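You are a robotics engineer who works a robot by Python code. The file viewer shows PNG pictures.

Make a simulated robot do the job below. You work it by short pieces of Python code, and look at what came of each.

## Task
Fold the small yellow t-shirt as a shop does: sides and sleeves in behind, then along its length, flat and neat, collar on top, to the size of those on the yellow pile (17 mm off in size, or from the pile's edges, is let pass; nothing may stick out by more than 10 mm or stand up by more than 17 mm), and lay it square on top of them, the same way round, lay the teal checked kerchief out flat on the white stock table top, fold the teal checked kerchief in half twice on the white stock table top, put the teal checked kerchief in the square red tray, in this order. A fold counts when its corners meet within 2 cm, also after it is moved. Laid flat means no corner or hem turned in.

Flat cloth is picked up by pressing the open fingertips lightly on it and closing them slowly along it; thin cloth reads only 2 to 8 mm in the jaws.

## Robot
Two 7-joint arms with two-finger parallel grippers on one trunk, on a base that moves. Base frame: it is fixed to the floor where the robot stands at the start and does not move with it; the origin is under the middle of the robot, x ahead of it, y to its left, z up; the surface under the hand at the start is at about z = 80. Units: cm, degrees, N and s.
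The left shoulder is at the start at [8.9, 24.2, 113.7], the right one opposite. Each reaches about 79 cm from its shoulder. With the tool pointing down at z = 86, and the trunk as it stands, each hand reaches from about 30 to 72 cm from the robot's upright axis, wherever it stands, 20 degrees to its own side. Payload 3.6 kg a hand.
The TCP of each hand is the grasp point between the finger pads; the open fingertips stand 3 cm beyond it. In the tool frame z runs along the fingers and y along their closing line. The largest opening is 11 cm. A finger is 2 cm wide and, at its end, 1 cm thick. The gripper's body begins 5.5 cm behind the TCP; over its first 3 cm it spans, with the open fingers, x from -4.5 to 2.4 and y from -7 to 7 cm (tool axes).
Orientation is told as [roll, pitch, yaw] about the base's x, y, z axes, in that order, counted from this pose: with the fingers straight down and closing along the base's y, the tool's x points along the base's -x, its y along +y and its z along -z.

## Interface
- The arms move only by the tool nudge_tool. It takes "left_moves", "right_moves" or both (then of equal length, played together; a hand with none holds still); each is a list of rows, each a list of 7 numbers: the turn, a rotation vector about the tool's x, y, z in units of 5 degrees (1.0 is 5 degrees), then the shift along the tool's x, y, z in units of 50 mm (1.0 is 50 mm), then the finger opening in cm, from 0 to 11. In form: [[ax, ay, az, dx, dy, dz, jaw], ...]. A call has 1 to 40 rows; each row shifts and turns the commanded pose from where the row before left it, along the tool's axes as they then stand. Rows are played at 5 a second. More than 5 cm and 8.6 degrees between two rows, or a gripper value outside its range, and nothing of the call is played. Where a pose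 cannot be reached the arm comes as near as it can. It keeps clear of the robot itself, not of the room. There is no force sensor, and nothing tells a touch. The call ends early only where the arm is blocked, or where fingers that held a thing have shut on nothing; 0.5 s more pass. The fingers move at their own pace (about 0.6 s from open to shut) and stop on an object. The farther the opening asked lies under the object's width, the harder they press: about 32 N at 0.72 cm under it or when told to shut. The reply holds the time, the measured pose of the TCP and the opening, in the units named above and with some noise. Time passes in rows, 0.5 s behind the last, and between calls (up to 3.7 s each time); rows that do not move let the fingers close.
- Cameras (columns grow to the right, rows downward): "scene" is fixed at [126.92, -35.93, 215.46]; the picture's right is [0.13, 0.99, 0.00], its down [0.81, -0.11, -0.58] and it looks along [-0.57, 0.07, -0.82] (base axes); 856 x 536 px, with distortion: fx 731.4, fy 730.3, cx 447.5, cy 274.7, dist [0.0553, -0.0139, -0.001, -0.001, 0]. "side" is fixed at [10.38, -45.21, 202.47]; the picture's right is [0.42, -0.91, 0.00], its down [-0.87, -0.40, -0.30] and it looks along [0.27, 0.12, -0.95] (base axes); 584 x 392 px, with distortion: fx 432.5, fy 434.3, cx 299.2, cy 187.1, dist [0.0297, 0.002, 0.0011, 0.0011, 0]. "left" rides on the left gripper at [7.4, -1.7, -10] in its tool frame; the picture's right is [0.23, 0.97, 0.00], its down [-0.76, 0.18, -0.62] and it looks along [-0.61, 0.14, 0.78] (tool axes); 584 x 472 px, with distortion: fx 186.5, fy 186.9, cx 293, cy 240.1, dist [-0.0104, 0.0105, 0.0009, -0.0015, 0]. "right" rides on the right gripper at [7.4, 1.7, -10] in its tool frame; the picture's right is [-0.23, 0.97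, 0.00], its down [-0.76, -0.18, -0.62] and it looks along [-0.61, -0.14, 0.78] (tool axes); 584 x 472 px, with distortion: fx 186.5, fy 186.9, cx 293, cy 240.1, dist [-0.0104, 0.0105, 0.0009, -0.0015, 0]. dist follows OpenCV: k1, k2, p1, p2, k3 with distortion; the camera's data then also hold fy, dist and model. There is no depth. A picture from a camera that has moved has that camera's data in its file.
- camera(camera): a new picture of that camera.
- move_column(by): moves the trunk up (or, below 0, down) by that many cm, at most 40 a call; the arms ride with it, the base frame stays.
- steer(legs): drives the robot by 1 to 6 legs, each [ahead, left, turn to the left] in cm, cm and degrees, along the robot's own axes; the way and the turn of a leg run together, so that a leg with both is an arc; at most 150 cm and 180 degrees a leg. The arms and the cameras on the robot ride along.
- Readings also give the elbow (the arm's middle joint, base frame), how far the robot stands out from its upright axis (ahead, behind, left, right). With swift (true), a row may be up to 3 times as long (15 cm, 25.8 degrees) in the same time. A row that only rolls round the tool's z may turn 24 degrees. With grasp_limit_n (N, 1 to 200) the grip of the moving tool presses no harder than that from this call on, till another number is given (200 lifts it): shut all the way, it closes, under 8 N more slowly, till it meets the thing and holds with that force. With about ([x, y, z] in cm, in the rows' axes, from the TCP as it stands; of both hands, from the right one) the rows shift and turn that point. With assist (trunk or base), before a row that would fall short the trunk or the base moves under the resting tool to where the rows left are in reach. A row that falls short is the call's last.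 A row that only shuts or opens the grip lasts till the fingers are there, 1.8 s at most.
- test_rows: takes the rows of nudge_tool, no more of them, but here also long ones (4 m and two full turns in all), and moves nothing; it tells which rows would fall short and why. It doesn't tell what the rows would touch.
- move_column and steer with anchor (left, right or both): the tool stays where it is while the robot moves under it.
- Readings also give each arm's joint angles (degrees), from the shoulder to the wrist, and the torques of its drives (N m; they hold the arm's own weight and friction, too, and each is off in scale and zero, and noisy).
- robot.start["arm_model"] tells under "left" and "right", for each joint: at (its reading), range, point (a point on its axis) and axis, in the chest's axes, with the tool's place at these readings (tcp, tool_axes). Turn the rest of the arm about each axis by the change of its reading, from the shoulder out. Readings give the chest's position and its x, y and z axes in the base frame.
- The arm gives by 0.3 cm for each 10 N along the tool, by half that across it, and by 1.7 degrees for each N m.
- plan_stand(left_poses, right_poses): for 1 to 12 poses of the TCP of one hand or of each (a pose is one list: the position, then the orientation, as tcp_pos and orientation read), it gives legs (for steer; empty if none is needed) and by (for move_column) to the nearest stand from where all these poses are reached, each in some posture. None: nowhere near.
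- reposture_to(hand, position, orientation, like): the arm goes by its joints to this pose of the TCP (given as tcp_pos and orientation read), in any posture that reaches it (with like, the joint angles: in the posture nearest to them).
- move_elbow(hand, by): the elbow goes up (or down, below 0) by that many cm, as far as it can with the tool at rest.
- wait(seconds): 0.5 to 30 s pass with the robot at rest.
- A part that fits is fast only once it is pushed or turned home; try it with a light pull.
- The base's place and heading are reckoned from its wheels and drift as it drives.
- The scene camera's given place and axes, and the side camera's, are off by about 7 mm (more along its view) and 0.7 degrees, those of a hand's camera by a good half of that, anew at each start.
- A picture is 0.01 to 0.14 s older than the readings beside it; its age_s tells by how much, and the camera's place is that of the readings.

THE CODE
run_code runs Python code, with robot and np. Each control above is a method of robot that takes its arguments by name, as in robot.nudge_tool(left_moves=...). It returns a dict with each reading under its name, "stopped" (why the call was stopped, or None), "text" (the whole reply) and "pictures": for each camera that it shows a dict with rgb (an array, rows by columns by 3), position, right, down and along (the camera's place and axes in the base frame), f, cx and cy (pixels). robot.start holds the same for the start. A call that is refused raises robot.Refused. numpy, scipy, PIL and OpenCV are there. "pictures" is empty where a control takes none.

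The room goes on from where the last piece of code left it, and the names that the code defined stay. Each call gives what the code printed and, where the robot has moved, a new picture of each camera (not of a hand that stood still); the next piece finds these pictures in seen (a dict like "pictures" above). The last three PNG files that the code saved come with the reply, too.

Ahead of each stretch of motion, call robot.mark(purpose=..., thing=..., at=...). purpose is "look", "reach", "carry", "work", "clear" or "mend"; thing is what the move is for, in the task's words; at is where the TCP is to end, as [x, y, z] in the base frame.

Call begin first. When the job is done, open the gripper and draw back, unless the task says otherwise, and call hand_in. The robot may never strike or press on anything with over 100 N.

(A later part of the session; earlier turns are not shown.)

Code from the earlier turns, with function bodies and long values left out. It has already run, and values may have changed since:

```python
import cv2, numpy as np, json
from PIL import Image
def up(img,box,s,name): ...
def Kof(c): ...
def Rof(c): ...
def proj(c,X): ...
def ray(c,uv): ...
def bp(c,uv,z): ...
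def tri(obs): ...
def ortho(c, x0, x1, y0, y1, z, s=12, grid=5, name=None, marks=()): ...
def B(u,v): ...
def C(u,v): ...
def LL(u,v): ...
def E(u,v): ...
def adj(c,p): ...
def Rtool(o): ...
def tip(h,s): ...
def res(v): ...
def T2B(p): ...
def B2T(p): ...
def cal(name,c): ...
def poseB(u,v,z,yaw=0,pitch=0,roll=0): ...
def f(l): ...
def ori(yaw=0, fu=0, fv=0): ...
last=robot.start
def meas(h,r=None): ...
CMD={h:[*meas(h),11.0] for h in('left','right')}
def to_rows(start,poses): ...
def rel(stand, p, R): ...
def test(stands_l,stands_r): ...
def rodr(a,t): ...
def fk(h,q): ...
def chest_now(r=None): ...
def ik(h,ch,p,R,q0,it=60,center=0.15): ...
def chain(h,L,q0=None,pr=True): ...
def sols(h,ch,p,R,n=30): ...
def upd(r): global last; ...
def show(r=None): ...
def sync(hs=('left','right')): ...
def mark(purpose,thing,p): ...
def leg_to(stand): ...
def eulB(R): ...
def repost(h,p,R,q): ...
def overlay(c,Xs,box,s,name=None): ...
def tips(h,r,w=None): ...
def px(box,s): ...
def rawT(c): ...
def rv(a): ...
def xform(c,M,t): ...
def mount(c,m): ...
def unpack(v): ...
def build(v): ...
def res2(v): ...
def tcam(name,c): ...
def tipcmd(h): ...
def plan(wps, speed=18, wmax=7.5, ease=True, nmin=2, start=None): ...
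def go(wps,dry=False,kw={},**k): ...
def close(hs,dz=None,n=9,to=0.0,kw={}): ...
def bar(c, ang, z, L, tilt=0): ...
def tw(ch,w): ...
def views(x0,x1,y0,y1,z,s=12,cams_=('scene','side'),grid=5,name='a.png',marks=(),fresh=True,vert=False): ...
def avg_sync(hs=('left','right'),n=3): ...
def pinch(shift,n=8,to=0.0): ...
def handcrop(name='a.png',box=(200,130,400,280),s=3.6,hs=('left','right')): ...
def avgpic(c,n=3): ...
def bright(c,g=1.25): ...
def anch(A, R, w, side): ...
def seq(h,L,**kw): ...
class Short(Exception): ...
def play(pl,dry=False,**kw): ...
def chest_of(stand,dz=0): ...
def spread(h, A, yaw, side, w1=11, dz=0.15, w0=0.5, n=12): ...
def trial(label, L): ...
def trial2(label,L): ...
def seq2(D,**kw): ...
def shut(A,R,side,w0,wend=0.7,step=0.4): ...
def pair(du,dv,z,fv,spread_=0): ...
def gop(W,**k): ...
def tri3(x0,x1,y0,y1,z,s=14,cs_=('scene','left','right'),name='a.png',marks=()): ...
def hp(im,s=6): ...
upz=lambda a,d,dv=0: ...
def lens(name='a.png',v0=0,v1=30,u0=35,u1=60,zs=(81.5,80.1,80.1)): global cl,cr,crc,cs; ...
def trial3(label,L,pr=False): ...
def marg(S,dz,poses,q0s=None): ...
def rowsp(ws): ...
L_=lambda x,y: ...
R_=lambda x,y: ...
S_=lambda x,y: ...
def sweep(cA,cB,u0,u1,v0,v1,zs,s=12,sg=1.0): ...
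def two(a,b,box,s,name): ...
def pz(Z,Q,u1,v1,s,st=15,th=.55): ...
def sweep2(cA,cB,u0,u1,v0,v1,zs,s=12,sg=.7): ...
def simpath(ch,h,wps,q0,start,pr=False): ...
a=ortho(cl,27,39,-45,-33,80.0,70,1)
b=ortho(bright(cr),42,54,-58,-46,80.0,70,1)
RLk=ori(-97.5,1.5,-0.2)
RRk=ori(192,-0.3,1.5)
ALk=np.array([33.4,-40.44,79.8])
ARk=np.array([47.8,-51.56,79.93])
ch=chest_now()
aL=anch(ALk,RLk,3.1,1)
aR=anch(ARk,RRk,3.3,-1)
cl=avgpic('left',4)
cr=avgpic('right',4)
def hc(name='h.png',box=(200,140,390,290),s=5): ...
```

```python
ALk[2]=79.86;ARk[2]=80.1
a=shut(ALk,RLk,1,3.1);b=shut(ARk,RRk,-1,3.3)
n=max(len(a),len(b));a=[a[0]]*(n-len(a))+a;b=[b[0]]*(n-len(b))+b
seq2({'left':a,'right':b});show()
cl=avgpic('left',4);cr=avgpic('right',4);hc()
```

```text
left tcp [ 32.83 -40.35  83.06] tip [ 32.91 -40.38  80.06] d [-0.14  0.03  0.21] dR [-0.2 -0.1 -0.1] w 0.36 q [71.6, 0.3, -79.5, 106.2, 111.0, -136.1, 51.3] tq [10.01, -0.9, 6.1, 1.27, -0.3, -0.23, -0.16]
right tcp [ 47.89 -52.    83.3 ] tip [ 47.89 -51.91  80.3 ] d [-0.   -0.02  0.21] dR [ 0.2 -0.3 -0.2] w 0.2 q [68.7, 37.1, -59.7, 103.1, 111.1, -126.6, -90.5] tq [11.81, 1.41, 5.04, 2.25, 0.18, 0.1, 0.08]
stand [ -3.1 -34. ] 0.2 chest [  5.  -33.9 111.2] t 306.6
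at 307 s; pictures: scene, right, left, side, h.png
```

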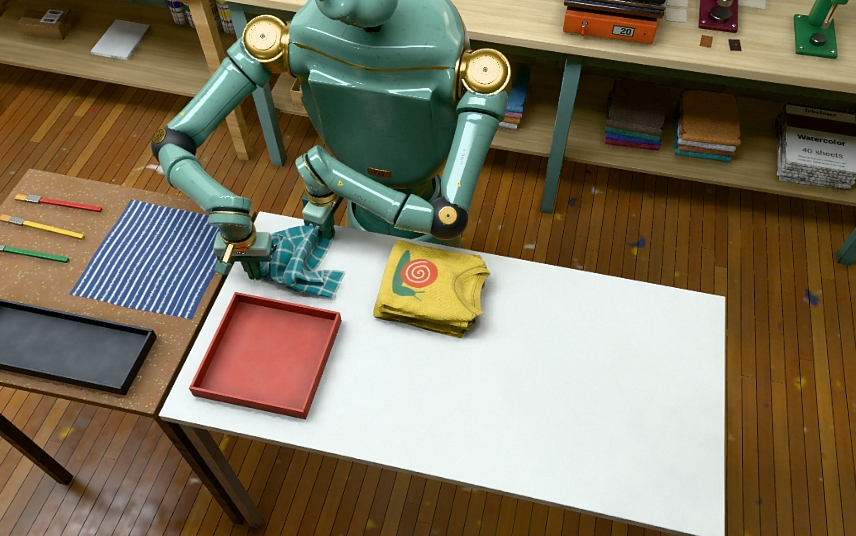

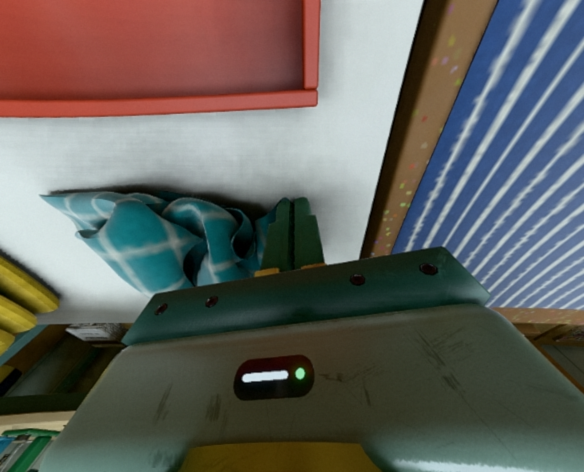

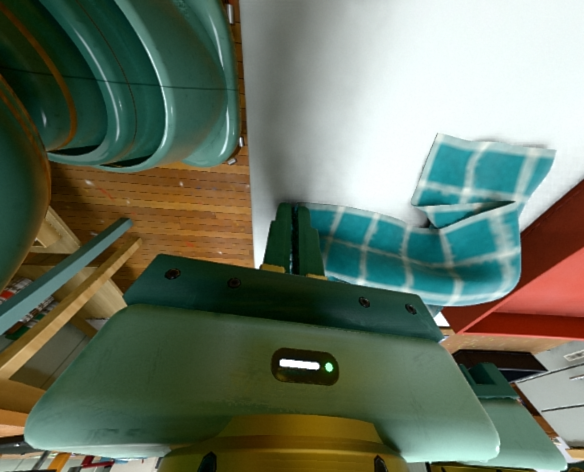

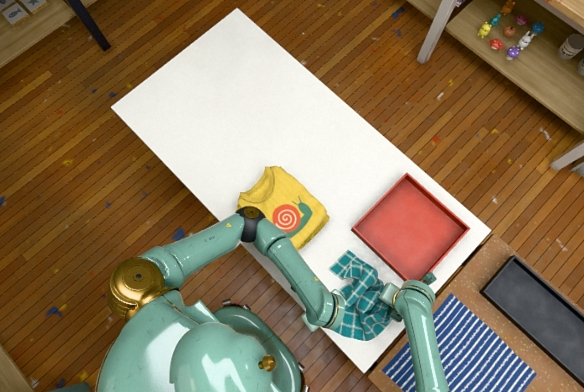

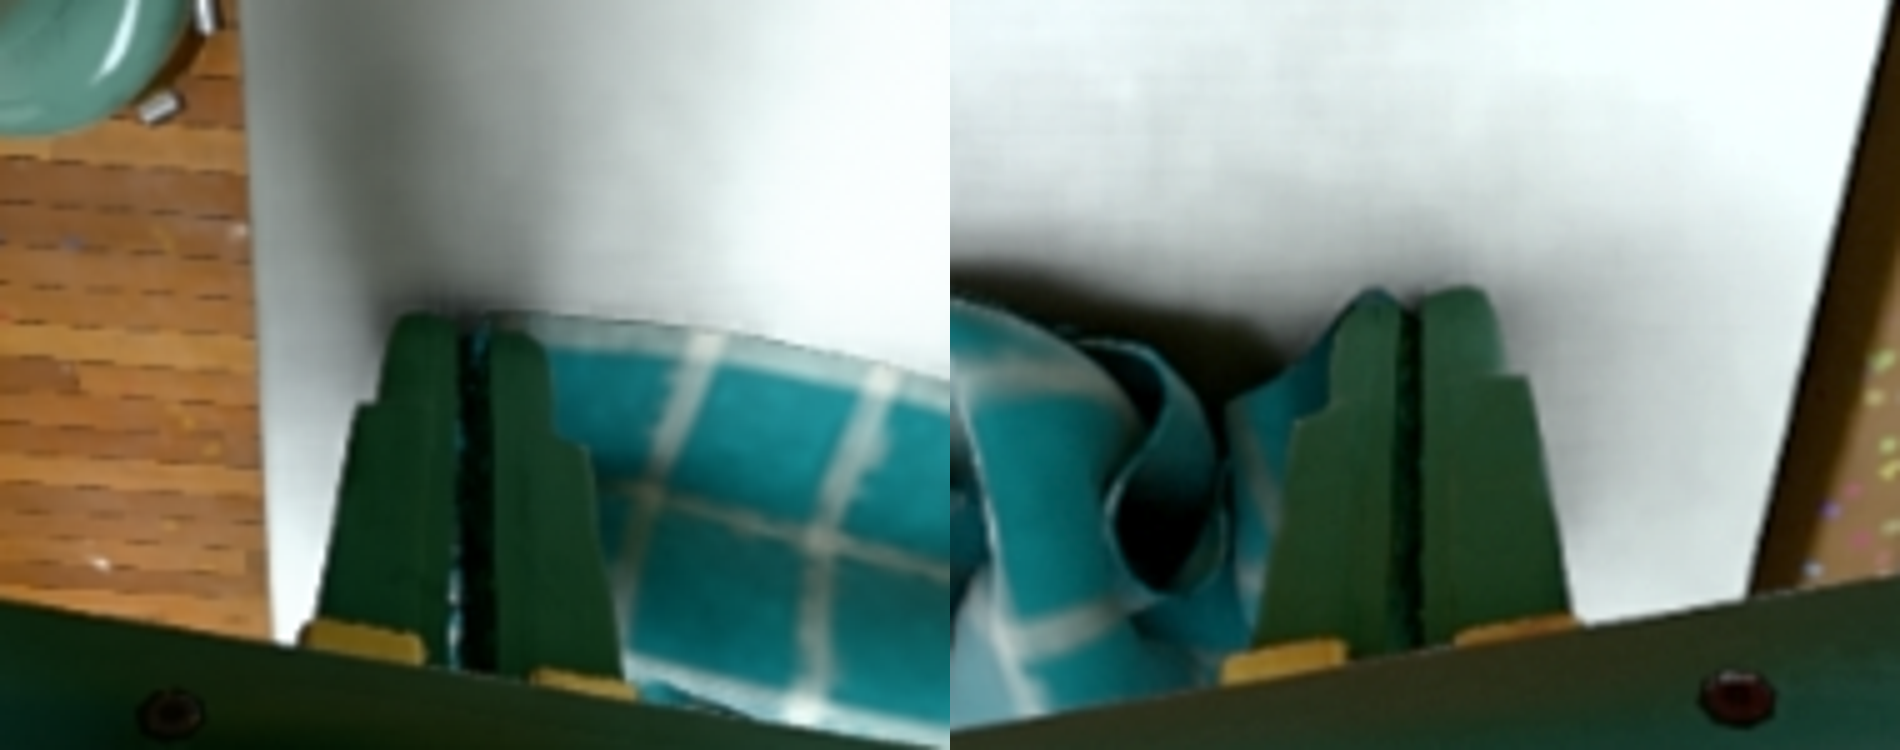

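```python
def sim2(S,dz,W,start=None,q0=None,pr=True):
    ch=chest_of(S,dz);out={}
    for h,L in W.items():
        st0=start[h] if start else (tipcmd(h),CMD[h][1],0)
        q,mg,e,o=simpath(ch,h,L,q0[h] if q0 else last[h+'_joint angles'],st0);out[h]=q
        if pr: print('   ',h,q.round(0),'mg',round(mg),'err',round(e,2),'q4',o[:,3].min().round(),o[:,3].max().round())
    return out
def sbs(u,vc,z,fu,half=14.3,j=0): return {'left':((u,vc+half,z),ori(-90,fu,0),j),'right':((u,vc-half,z),ori(90,fu,0),j)}
def path(*Ps): return {h:[P[h] for P in Ps] for h in ('left','right')}
up1={'left':((36,-36,93),ori(-80,5,0),0),'right':((46,-55,93),ori(140,5,0),0)}
Wup=path(up1,sbs(44,-42,108,20,13),sbs(48,-37,120,40,13.7))
print('lift');q1=sim2((-3.1,-34,0),-2.9,Wup)
for S,dz in [((-3,27,0),-2.9),((0,27,0),-2.9),((2,27,0),-2.9),((0,27,0),-8)]:
    print(S,dz)
    s0_=sbs(48+3+S[0],24,120+dz+2.9,40)
    q2=sim2(S,dz,path(sbs(68,27,112,45),sbs(52,27,96,35),sbs(35.3,27,80.5,28)),s0_,q1)
    q3=sim2(S,dz,path(sbs(45,27,88,10),sbs(63,27,80,-1.5),sbs(50,27,94,10),sbs(35.3,27,81,28)),sbs(35.3,27,80.5,28),q2)
```

```text
lift
    left [ 137.   31.  -77.  109.  132. -125.   31.] mg 26 err 0.0 q4 109.0 114.0
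    right [ 138.   41.  -79.  113.  132. -122.   23.] mg 22 err 0.0 q4 105.0 122.0
(-3, 27, 0) -2.9
    left [  80.   42.  -98.  144.   76. -122.   55.] mg 0 err 1.45 q4 80.0 144.0
    right [  81.   42.  -99.  144.   76. -122.   55.] mg 0 err 1.49 q4 80.0 144.0
    left [  83.   41. -100.  144.   77. -121.   56.] mg 0 err 1.78 q4 43.0 144.0
    right [  84.   41. -101.  144.   77. -120.   56.] mg 0 err 1.81 q4 43.0 144.0
(0, 27, 0) -2.9
    left [  82.   40. -104.  144.   77. -127.   65.] mg 0 err 4.61 q4 89.0 144.0
    right [  83.   40. -105.  144.   77. -126.   65.] mg 0 err 4.66 q4 89.0 144.0
    left [  86.   39. -106.  144.   78. -125.   66.] mg 0 err 5.0 q4 59.0 144.0
    right [  86.   39. -107.  144.   78. -125.   67.] mg 0 err 5.04 q4 59.0 144.0
(2, 27, 0) -2.9
    left [  84.   38. -109.  144.   78. -131.   73.] mg 0 err 6.59 q4 94.0 144.0
    right [  85.   38. -110.  144.   78. -130.   73.] mg 0 err 6.65 q4 94.0 144.0
    left [  88.   37. -111.  144.   79. -129.   74.] mg 0 err 7.02 q4 68.0 144.0
    right [  88.   37. -112.  144.   79. -128.   74.] mg 0 err 7.07 q4 68.0 144.0
(0, 27, 0) -8
    left [ 103.   37. -107.  144.   93. -127.   78.] mg 0 err 9.89 q4 88.0 144.0
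    right [ 104.   37. -108.  144.   92. -126.   78.] mg 0 err 9.98 q4 88.0 144.0
    left [ 107.   36. -108.  144.   93. -124.   78.] mg 0 err 10.18 q4 70.0 144.0
    right [ 107.   36. -109.  144.   93. -124.   77.] mg 0 err 10.26 q4 70.0 144.0
at 307 s; pictures: none, as the robot has not moved
```

```python
qs=[100,35,-85,110,115,-120,50]
for dz in (-3,0,4,8):
    for su in (-7,-5,-3,-1,1):
        ch=chest_of((su,27,0),dz);o=[]
        for u,z,fu in ((35.3,80.5,25),(63,80,-1.5),(68,112,45)):
            w=sbs(u,27,z,fu)['left'];_,p,R=tw(ch,w);q,e,mg,el=ik('left',ch,p,R,qs,it=50);o.append((int(q[3]),round(float(e),1)))
        print(dz,su,o)
```

```text
-3 -7 [(138, 0.0), (2, 1.5), (67, 0.0)]
-3 -5 [(141, 0.0), (23, 0.0), (74, 0.0)]
-3 -3 [(144, 0.7), (43, 0.0), (81, 0.0)]
-3 -1 [(144, 2.9), (54, 0.0), (87, 0.0)]
-3 1 [(144, 5.0), (63, 0.0), (92, 0.0)]
0 -7 [(133, 0.0), (2, 2.8), (66, 0.0)]
0 -5 [(136, 0.0), (2, 1.2), (74, 0.0)]
0 -3 [(140, 0.0), (27, 0.0), (80, 0.0)]
0 -1 [(143, 0.0), (44, 0.0), (86, 0.0)]
0 1 [(144, 1.5), (55, 0.0), (92, 0.0)]
4 -7 [(125, 0.0), (2, 4.9), (64, 0.0)]
4 -5 [(129, 0.0), (2, 3.3), (71, 0.0)]
4 -3 [(132, 0.0), (2, 1.7), (78, 0.0)]
4 -1 [(135, 0.0), (14, 0.0), (84, 0.0)]
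4 1 [(138, 0.0), (40, 0.0), (90, 0.0)]
8 -7 [(117, 0.0), (2, 7.2), (59, 0.0)]
8 -5 [(121, 0.0), (2, 5.6), (67, 0.0)]
8 -3 [(124, 0.0), (2, 4.0), (75, 0.0)]
8 -1 [(127, 0.0), (3, 2.4), (81, 0.0)]
8 1 [(130, 0.0), (4, 0.8), (88, 0.0)]
at 307 s; pictures: none, as the robot has not moved
```

```python
mark('carry','teal checked kerchief',(46,-24.5,122))
up0={'left':((33.2,-40.2,83.5),ori(-95,2,0),0),'right':((47.7,-52.2,83.8),ori(183,1,0),0)}
go(path(up0,up1,sbs(44,-42,108,20,12.3),sbs(48,-37,120,40,12.6)),speed=20)
show()
cc=avgpic('scene',4)
up(cc['rgb'],(150,60,450,320),5,'k1.png')
```

```text
left tcp [ 46.07 -24.32 122.34] tip [ 48.   -24.31 120.04] d [0.   0.08 0.04] dR [0.1 0.1 0.2] w 0.23 q [129.5, 26.3, -68.9, 107.1, 134.9, -137.6, 39.5] tq [12.11, 1.14, 6.53, -2.36, -0.64, -0.47, -0.07]
right tcp [ 46.09 -49.55 122.28] tip [ 48.01 -49.54 119.98] d [ 0.02  0.05 -0.02] dR [ 0.2  0.1 -0.1] w 0.17 q [134.2, 39.4, -74.3, 112.4, 133.3, -127.8, 28.0] tq [11.87, -1.43, 5.87, -3.91, -0.52, -0.38, 0.0]
stand [ -3.1 -34. ] 0.2 chest [  5.  -33.9 111.2] t 311.0
at 311 s; pictures: scene, right, left, side, k1.png
```

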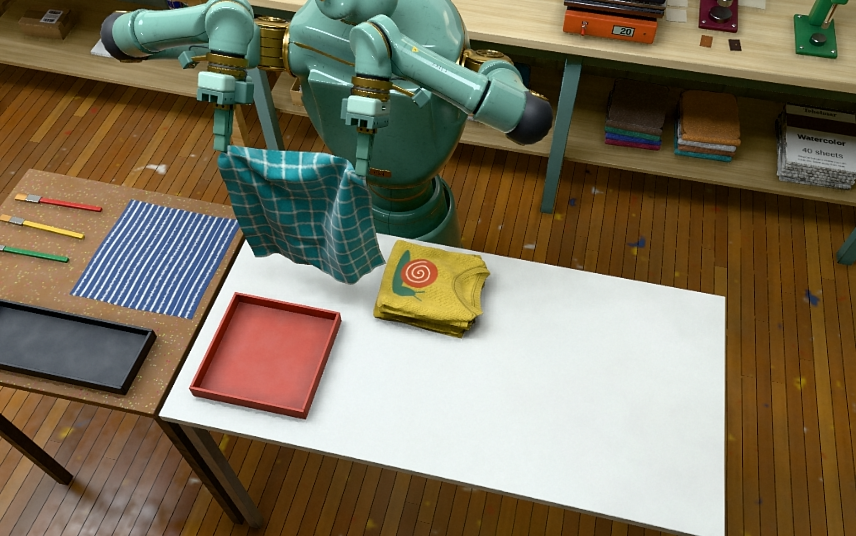

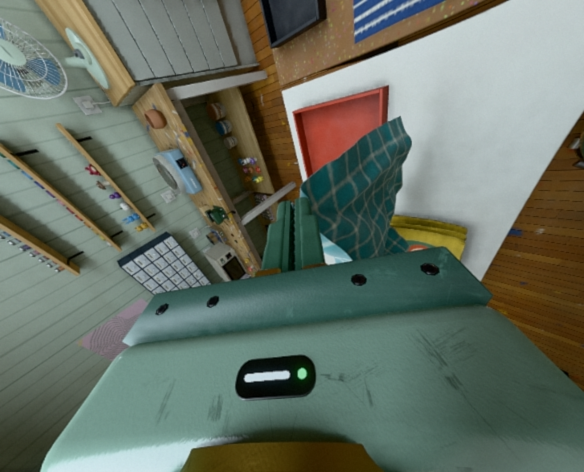

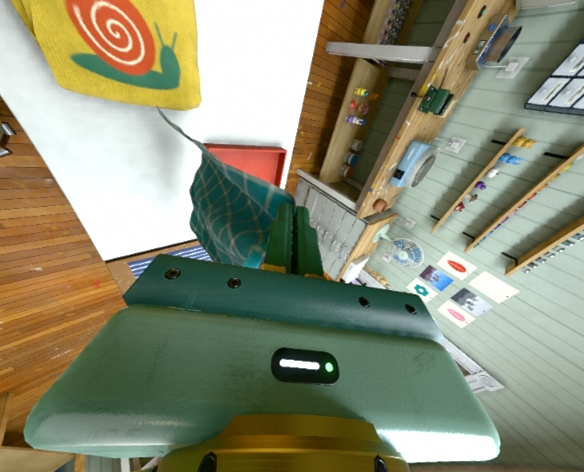

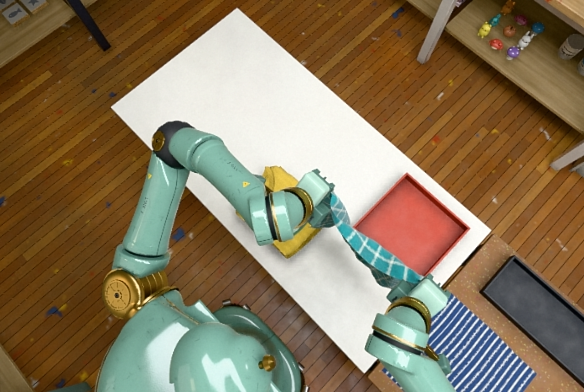

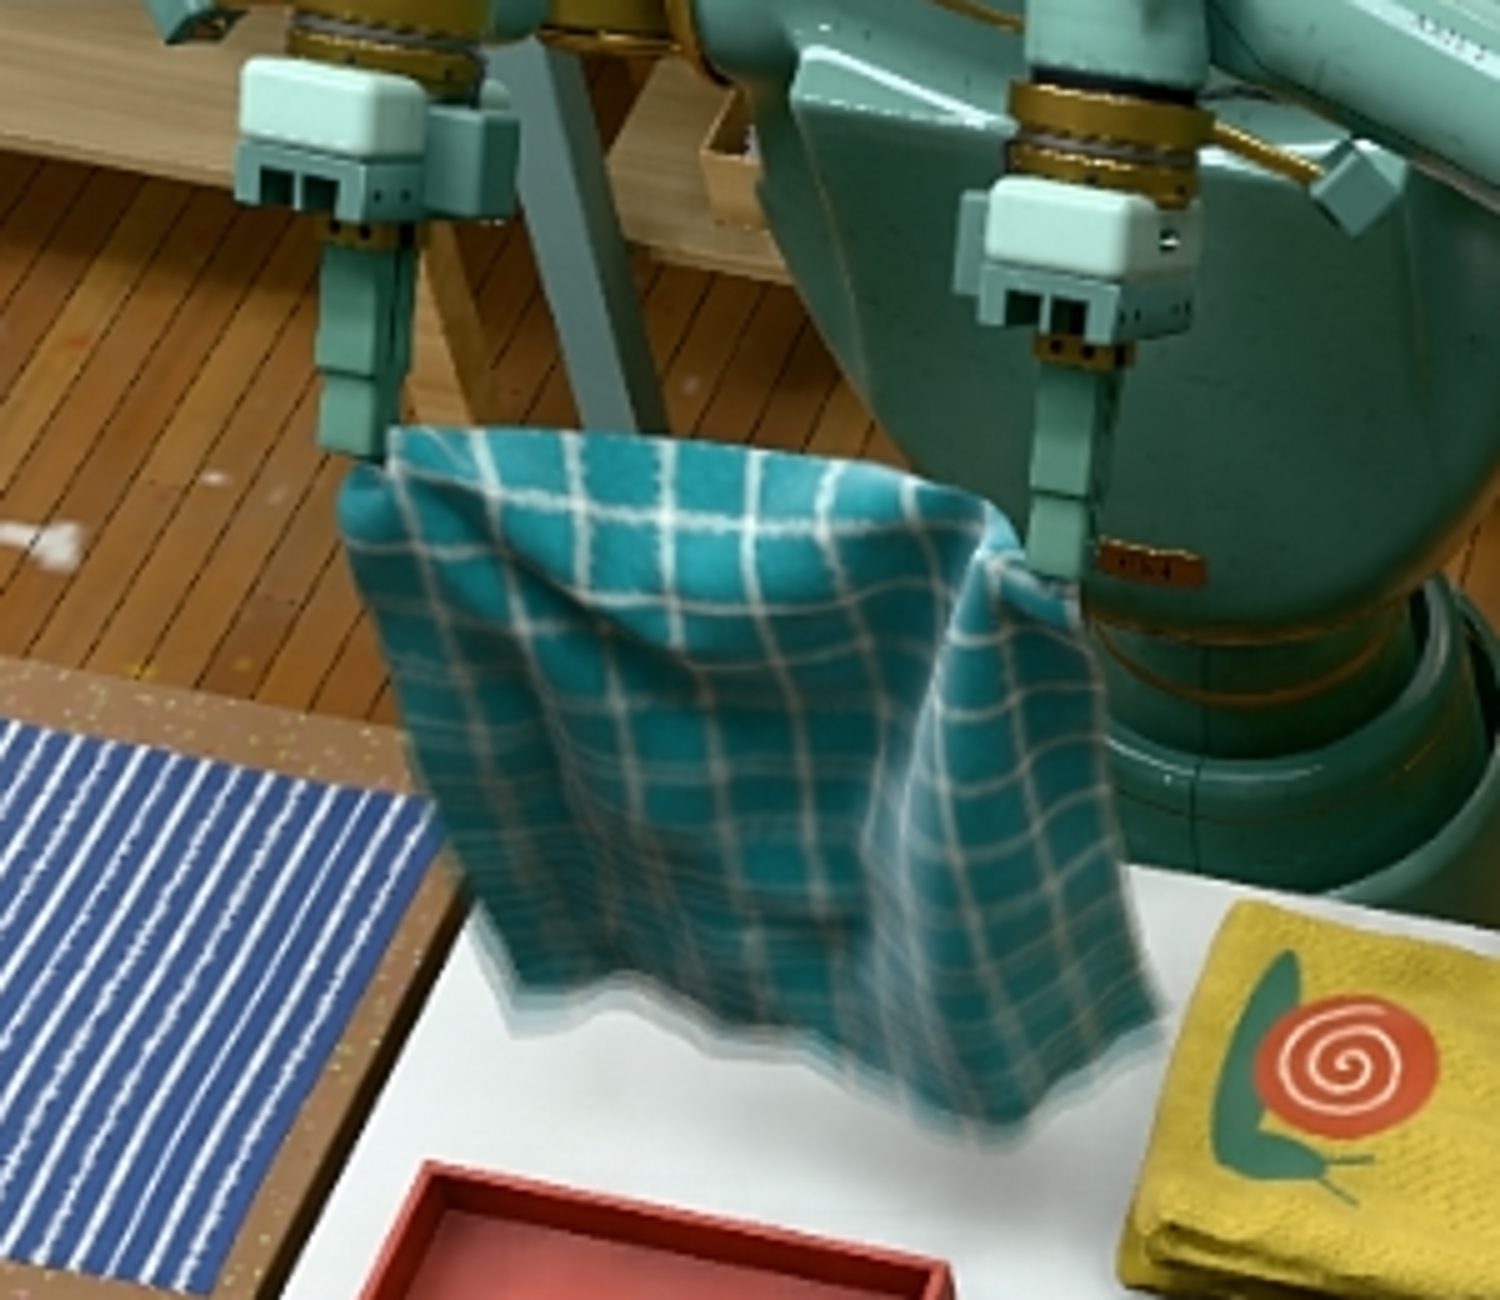

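```python
cc=avgpic('scene',1);cl=avgpic('left',1);cr=avgpic('right',1);cs=avgpic('side',1)
up(cc['rgb'],(200,130,400,300),7,'k1.png')
up(bright(cr)['rgb'],(270,100,430,280),7,'r.png')
up(cl['rgb'],(140,90,320,280),7,'l.png')
```

```text
at 314 s; pictures: k1.png, r.png, l.png
```

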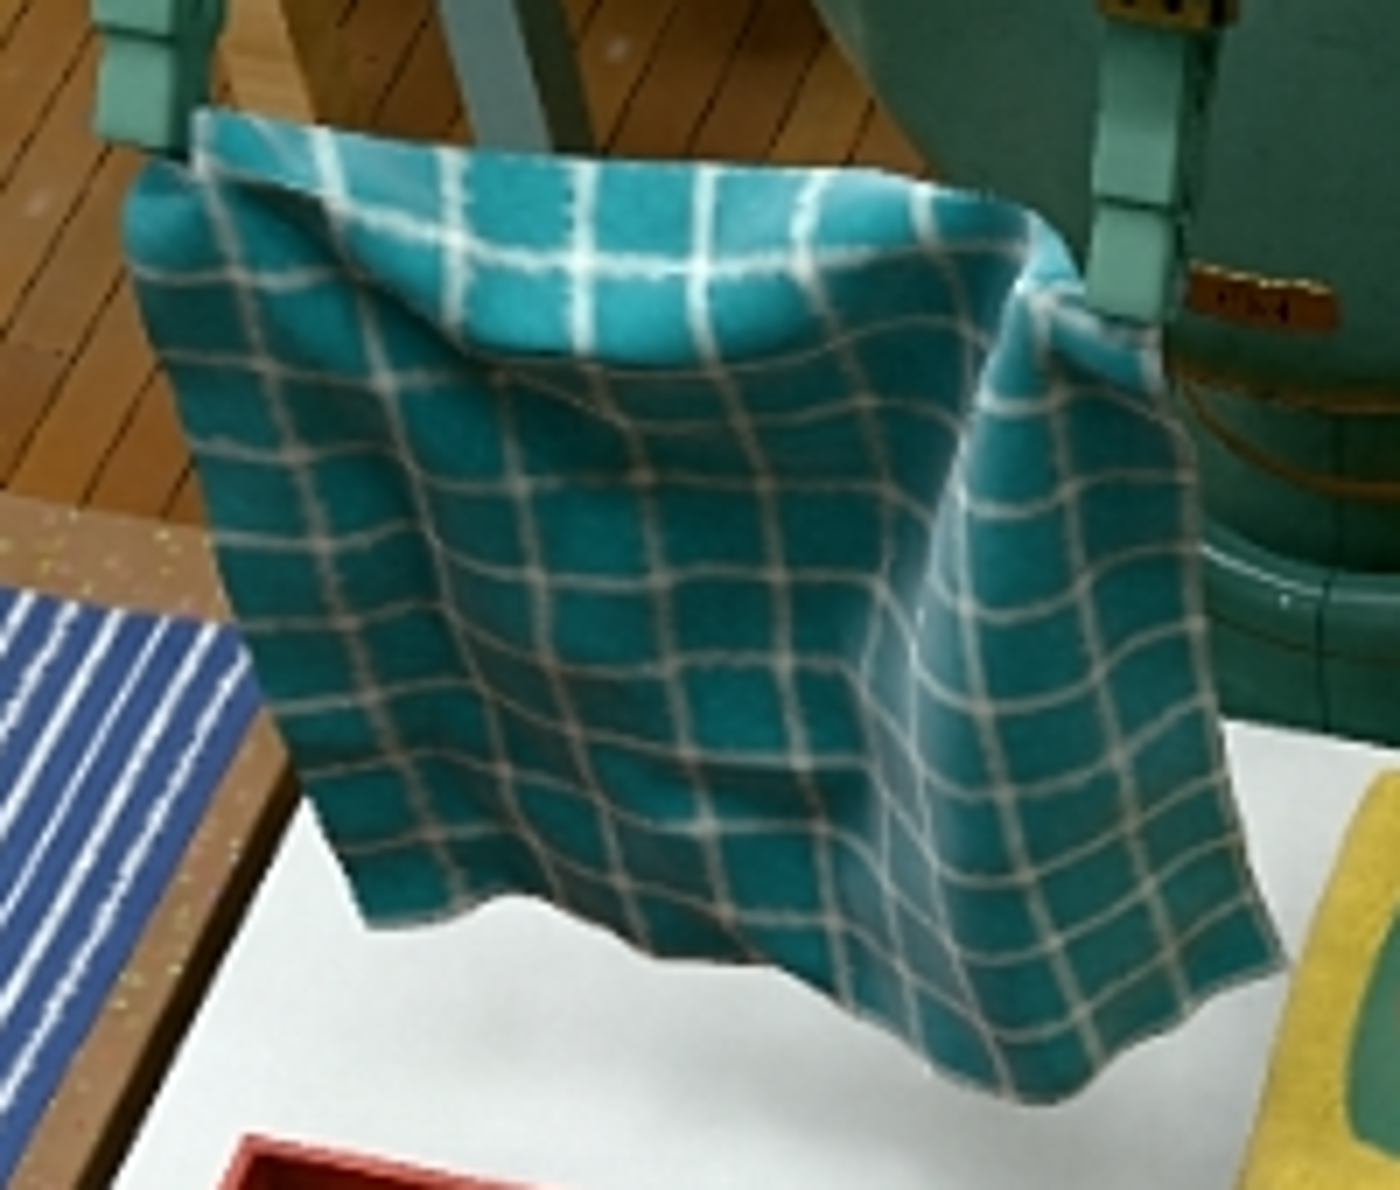

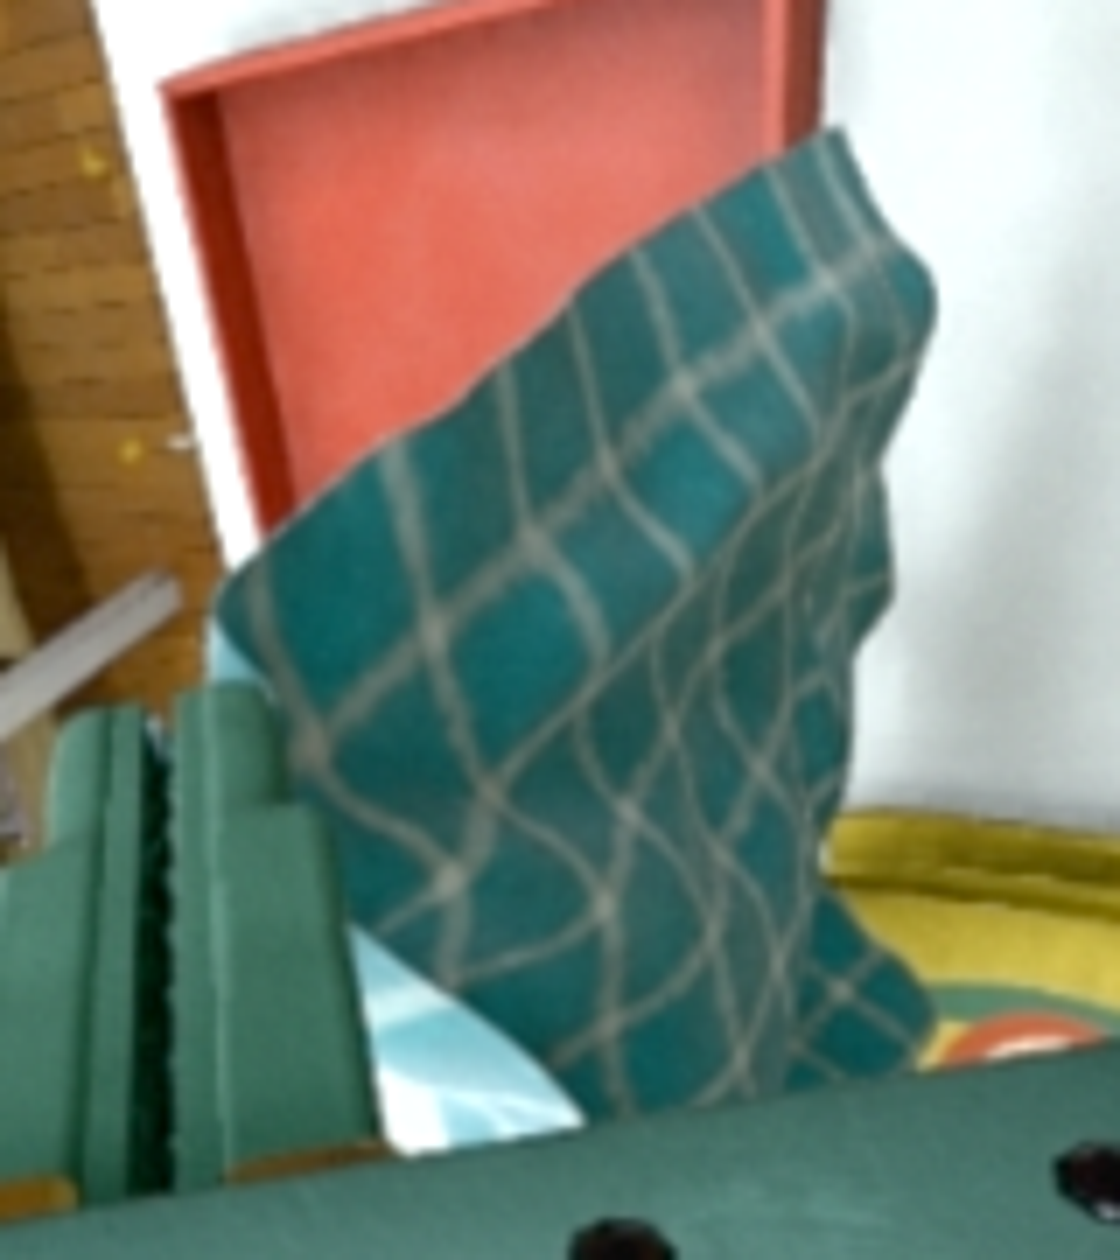

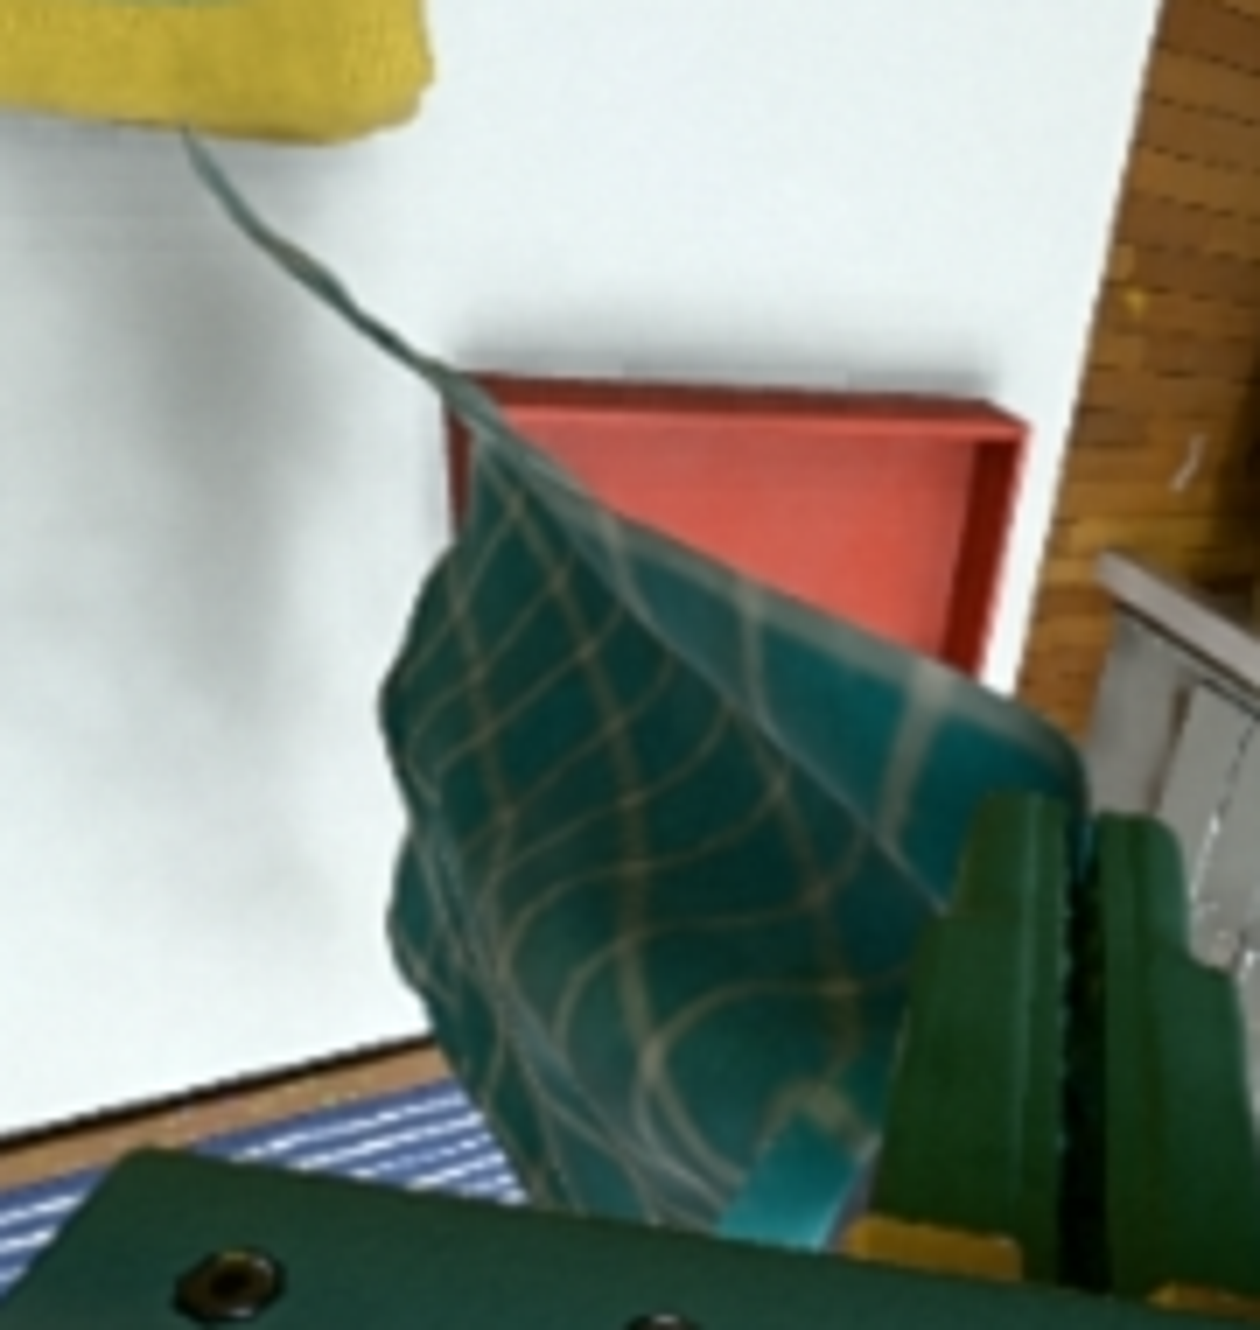

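```python
print(tri([(cc,(383.1,268.1)),(cl,(165.9,107.8))]))
print(tri([(cc,(252.1,262.1)),(cr,(389.5,117.4))]))
print(tri([(cc,(200+1040/7-.5,130+1105/7-.5)),(cl,(140+382/7-.5,90+700/7-.5))]))
```

```text
(array([ 46.18798882, -22.87104622,  90.14654342]), [array([-1.3, -0.3]), array([-0.6, -2.2])])
(array([ 51.06606936, -49.43144277,  90.35967751]), [array([-0.3,  0. ]), array([0.2, 0.3])])
(array([ 49.82609784, -32.87531768,  89.13115333]), [array([-17.2, -11.8]), array([  0.4, -21.9])])
at 314 s; pictures: none, as the robot has not moved
```

```python
mark('carry','teal checked kerchief',(67,41,115))
upd(robot.steer(legs=[leg_to((-4.5,27,0))]));sync();show()
go(path(sbs(58,26,118,43,13.6),sbs(68,27,113.5,45,14.2)),speed=13)
show()
```

```text
left tcp [ 44.82  35.71 122.24] tip [ 46.75  35.71 119.94] d [0. 0. 0.] dR [0. 0. 0.] w 0.23 q [129.4, 26.2, -69.0, 107.3, 134.8, -137.6, 39.7] tq [11.81, 1.31, 6.85, -3.64, -0.52, -0.4, -0.08]
right tcp [ 44.65  10.51 122.29] tip [ 46.58  10.5  119.99] d [0. 0. 0.] dR [0. 0. 0.] w 0.17 q [134.2, 39.5, -74.3, 112.5, 133.4, -127.8, 27.9] tq [11.12, -1.82, 5.55, -3.97, -0.59, -0.36, 0.03]
stand [-4.3 26.4] -0.1 chest [  3.8  26.5 111.3] t 318.6
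left tcp [ 65.85  41.23 115.67] tip [ 67.96  41.24 113.54] d [-0.03  0.03  0.05] dR [0.1 0.1 0. ] w 0.23 q [101.7, 17.7, -50.2, 75.4, 81.9, -117.5, -11.1] tq [17.16, 1.84, 6.69, 1.66, -0.41, -0.05, -0.06]
right tcp [ 65.87  12.81 115.62] tip [ 68.    12.81 113.5 ] d [-0.    0.01 -0.  ] dR [-0. -0.  0.] w 0.17 q [110.6, 21.3, -66.7, 74.7, 88.7, -106.2, -9.5] tq [17.59, 0.04, 6.26, -0.07, -0.54, -0.1, 0.04]
stand [-4.3 26.4] -0.1 chest [  3.8  26.6 111.2] t 321.9
at 322 s; pictures: scene, right, left, side
```

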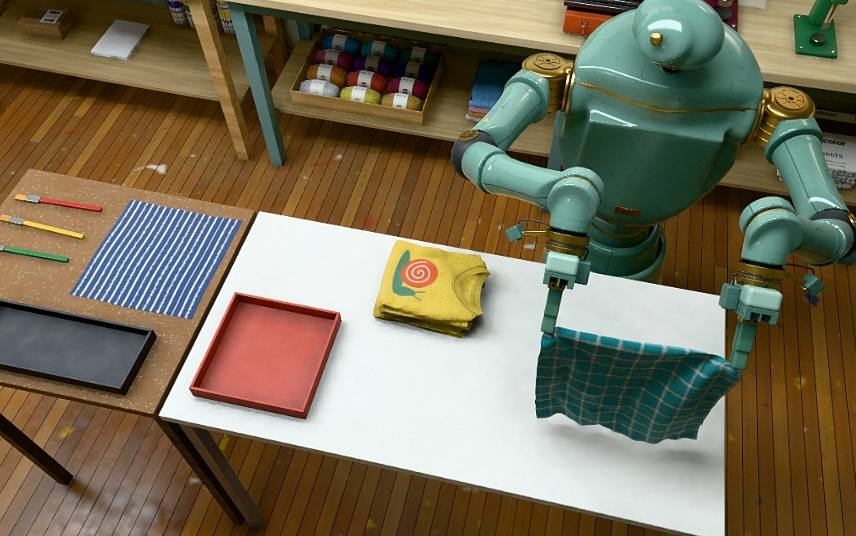

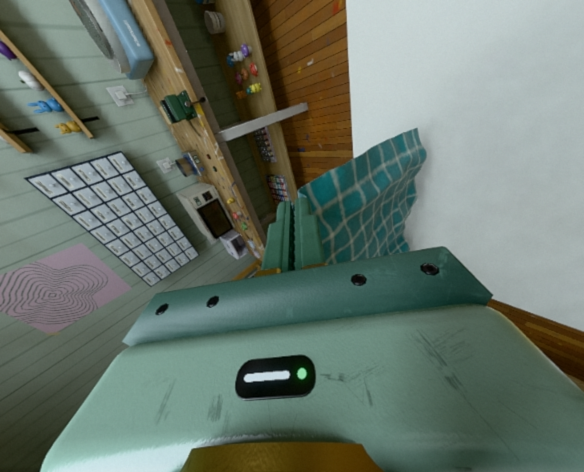

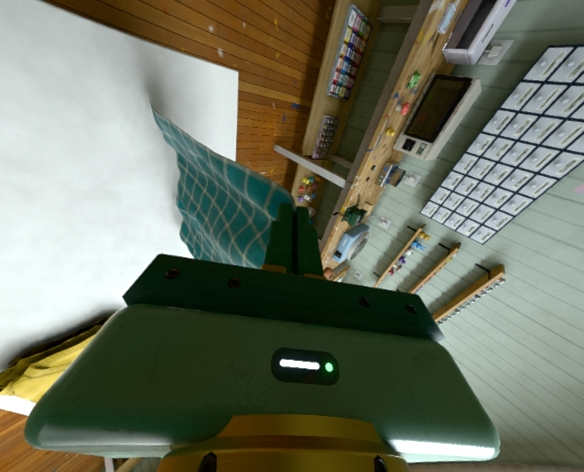

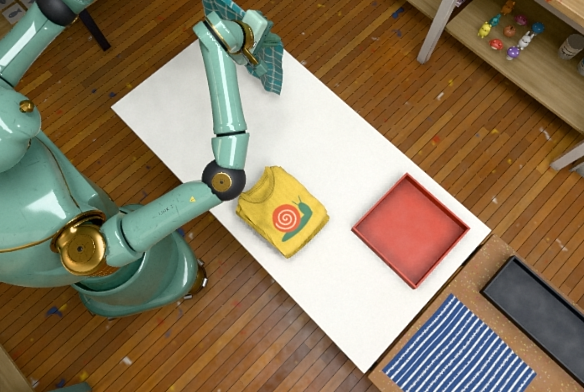

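```python
cc=avgpic('scene',2)
up(cc['rgb'],(520,300,770,460),6,'k1.png')
# stripes along the top edge: spacing at the height of the fingertips
ch=chest_now()
for P in (sbs(66,27,109,45),sbs(50,27,95,35),sbs(35.3,27,80.6,23)):
    _,p,R=tw(ch,P['right']);print(ik('right',ch,p,R,last['right_joint angles'])[0].round(),ik('right',ch,p,R,last['right_joint angles'])[3].round())
```

```text
[ 105.   26.  -68.   86.   86. -106.   -3.] [ 35.  -9. 113.]
[  97.   40.  -79.  124.   93. -114.   28.] [ 31. -15. 109.]
[  81.   42.  -93.  141.   82. -117.   48.] [ 29. -16. 101.]
at 323 s; pictures: k1.png
```

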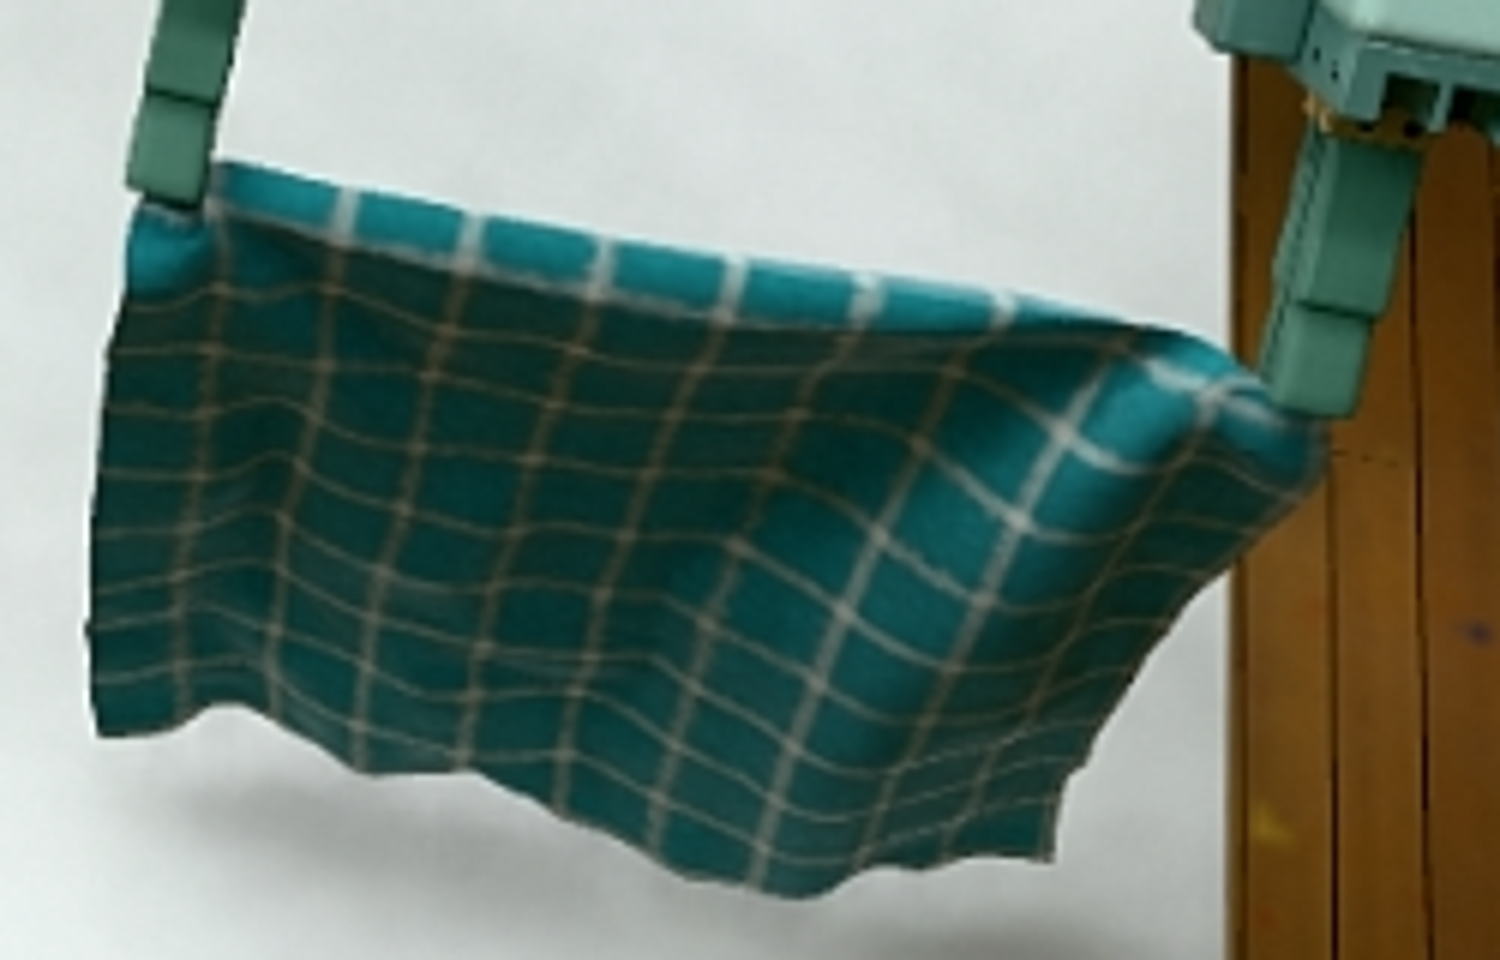

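```python
mark('carry','teal checked kerchief',(34.3,41.5,83.8))
H_=14.5
go(path(sbs(67.3,27,110.5,45,H_),sbs(63.5,27,107.3,44,H_),sbs(58.5,27,103,41,H_),sbs(48,27,92.5,32,H_),sbs(39.5,27,84,25,H_),sbs(35.5,27,81.2,23,H_)),speed=12)
show();print(B2T(last['right_elbow']).round(1))
cc=avgpic('scene',4);cs=avgpic('side',4);cl=avgpic('left',3);cr=avgpic('right',3)
a=ortho(cc,28,72,5,50,79.9,20,5);b=ortho(cs,28,72,5,50,79.9,20,5)
Image.fromarray(np.hstack([a,b])).save('o.png');hc()
```

```text
left tcp [34.38 41.57 83.98] tip [35.55 41.57 81.22] d [0.05 0.07 0.02] dR [-0.2 -0.   0.1] w 0.23 q [63.9, 43.0, -74.5, 142.4, 86.4, -130.1, 43.8] tq [8.59, 2.83, 6.5, 3.14, -0.35, -0.23, -0.18]
right tcp [34.31 12.5  83.96] tip [35.49 12.5  81.2 ] d [-0.01  0.   -0.  ] dR [-0.1 -0.   0.2] w 0.17 q [81.6, 42.0, -92.6, 141.7, 83.8, -117.6, 47.4] tq [9.88, 0.77, 5.16, 1.63, -0.33, -0.36, 0.07]
stand [-4.3 26.4] -0.1 chest [  3.7  26.6 111.3] t 329.0
[ 29.  -16.4 101.6]
at 329 s; pictures: scene, right, left, side, o.png, h.png
```

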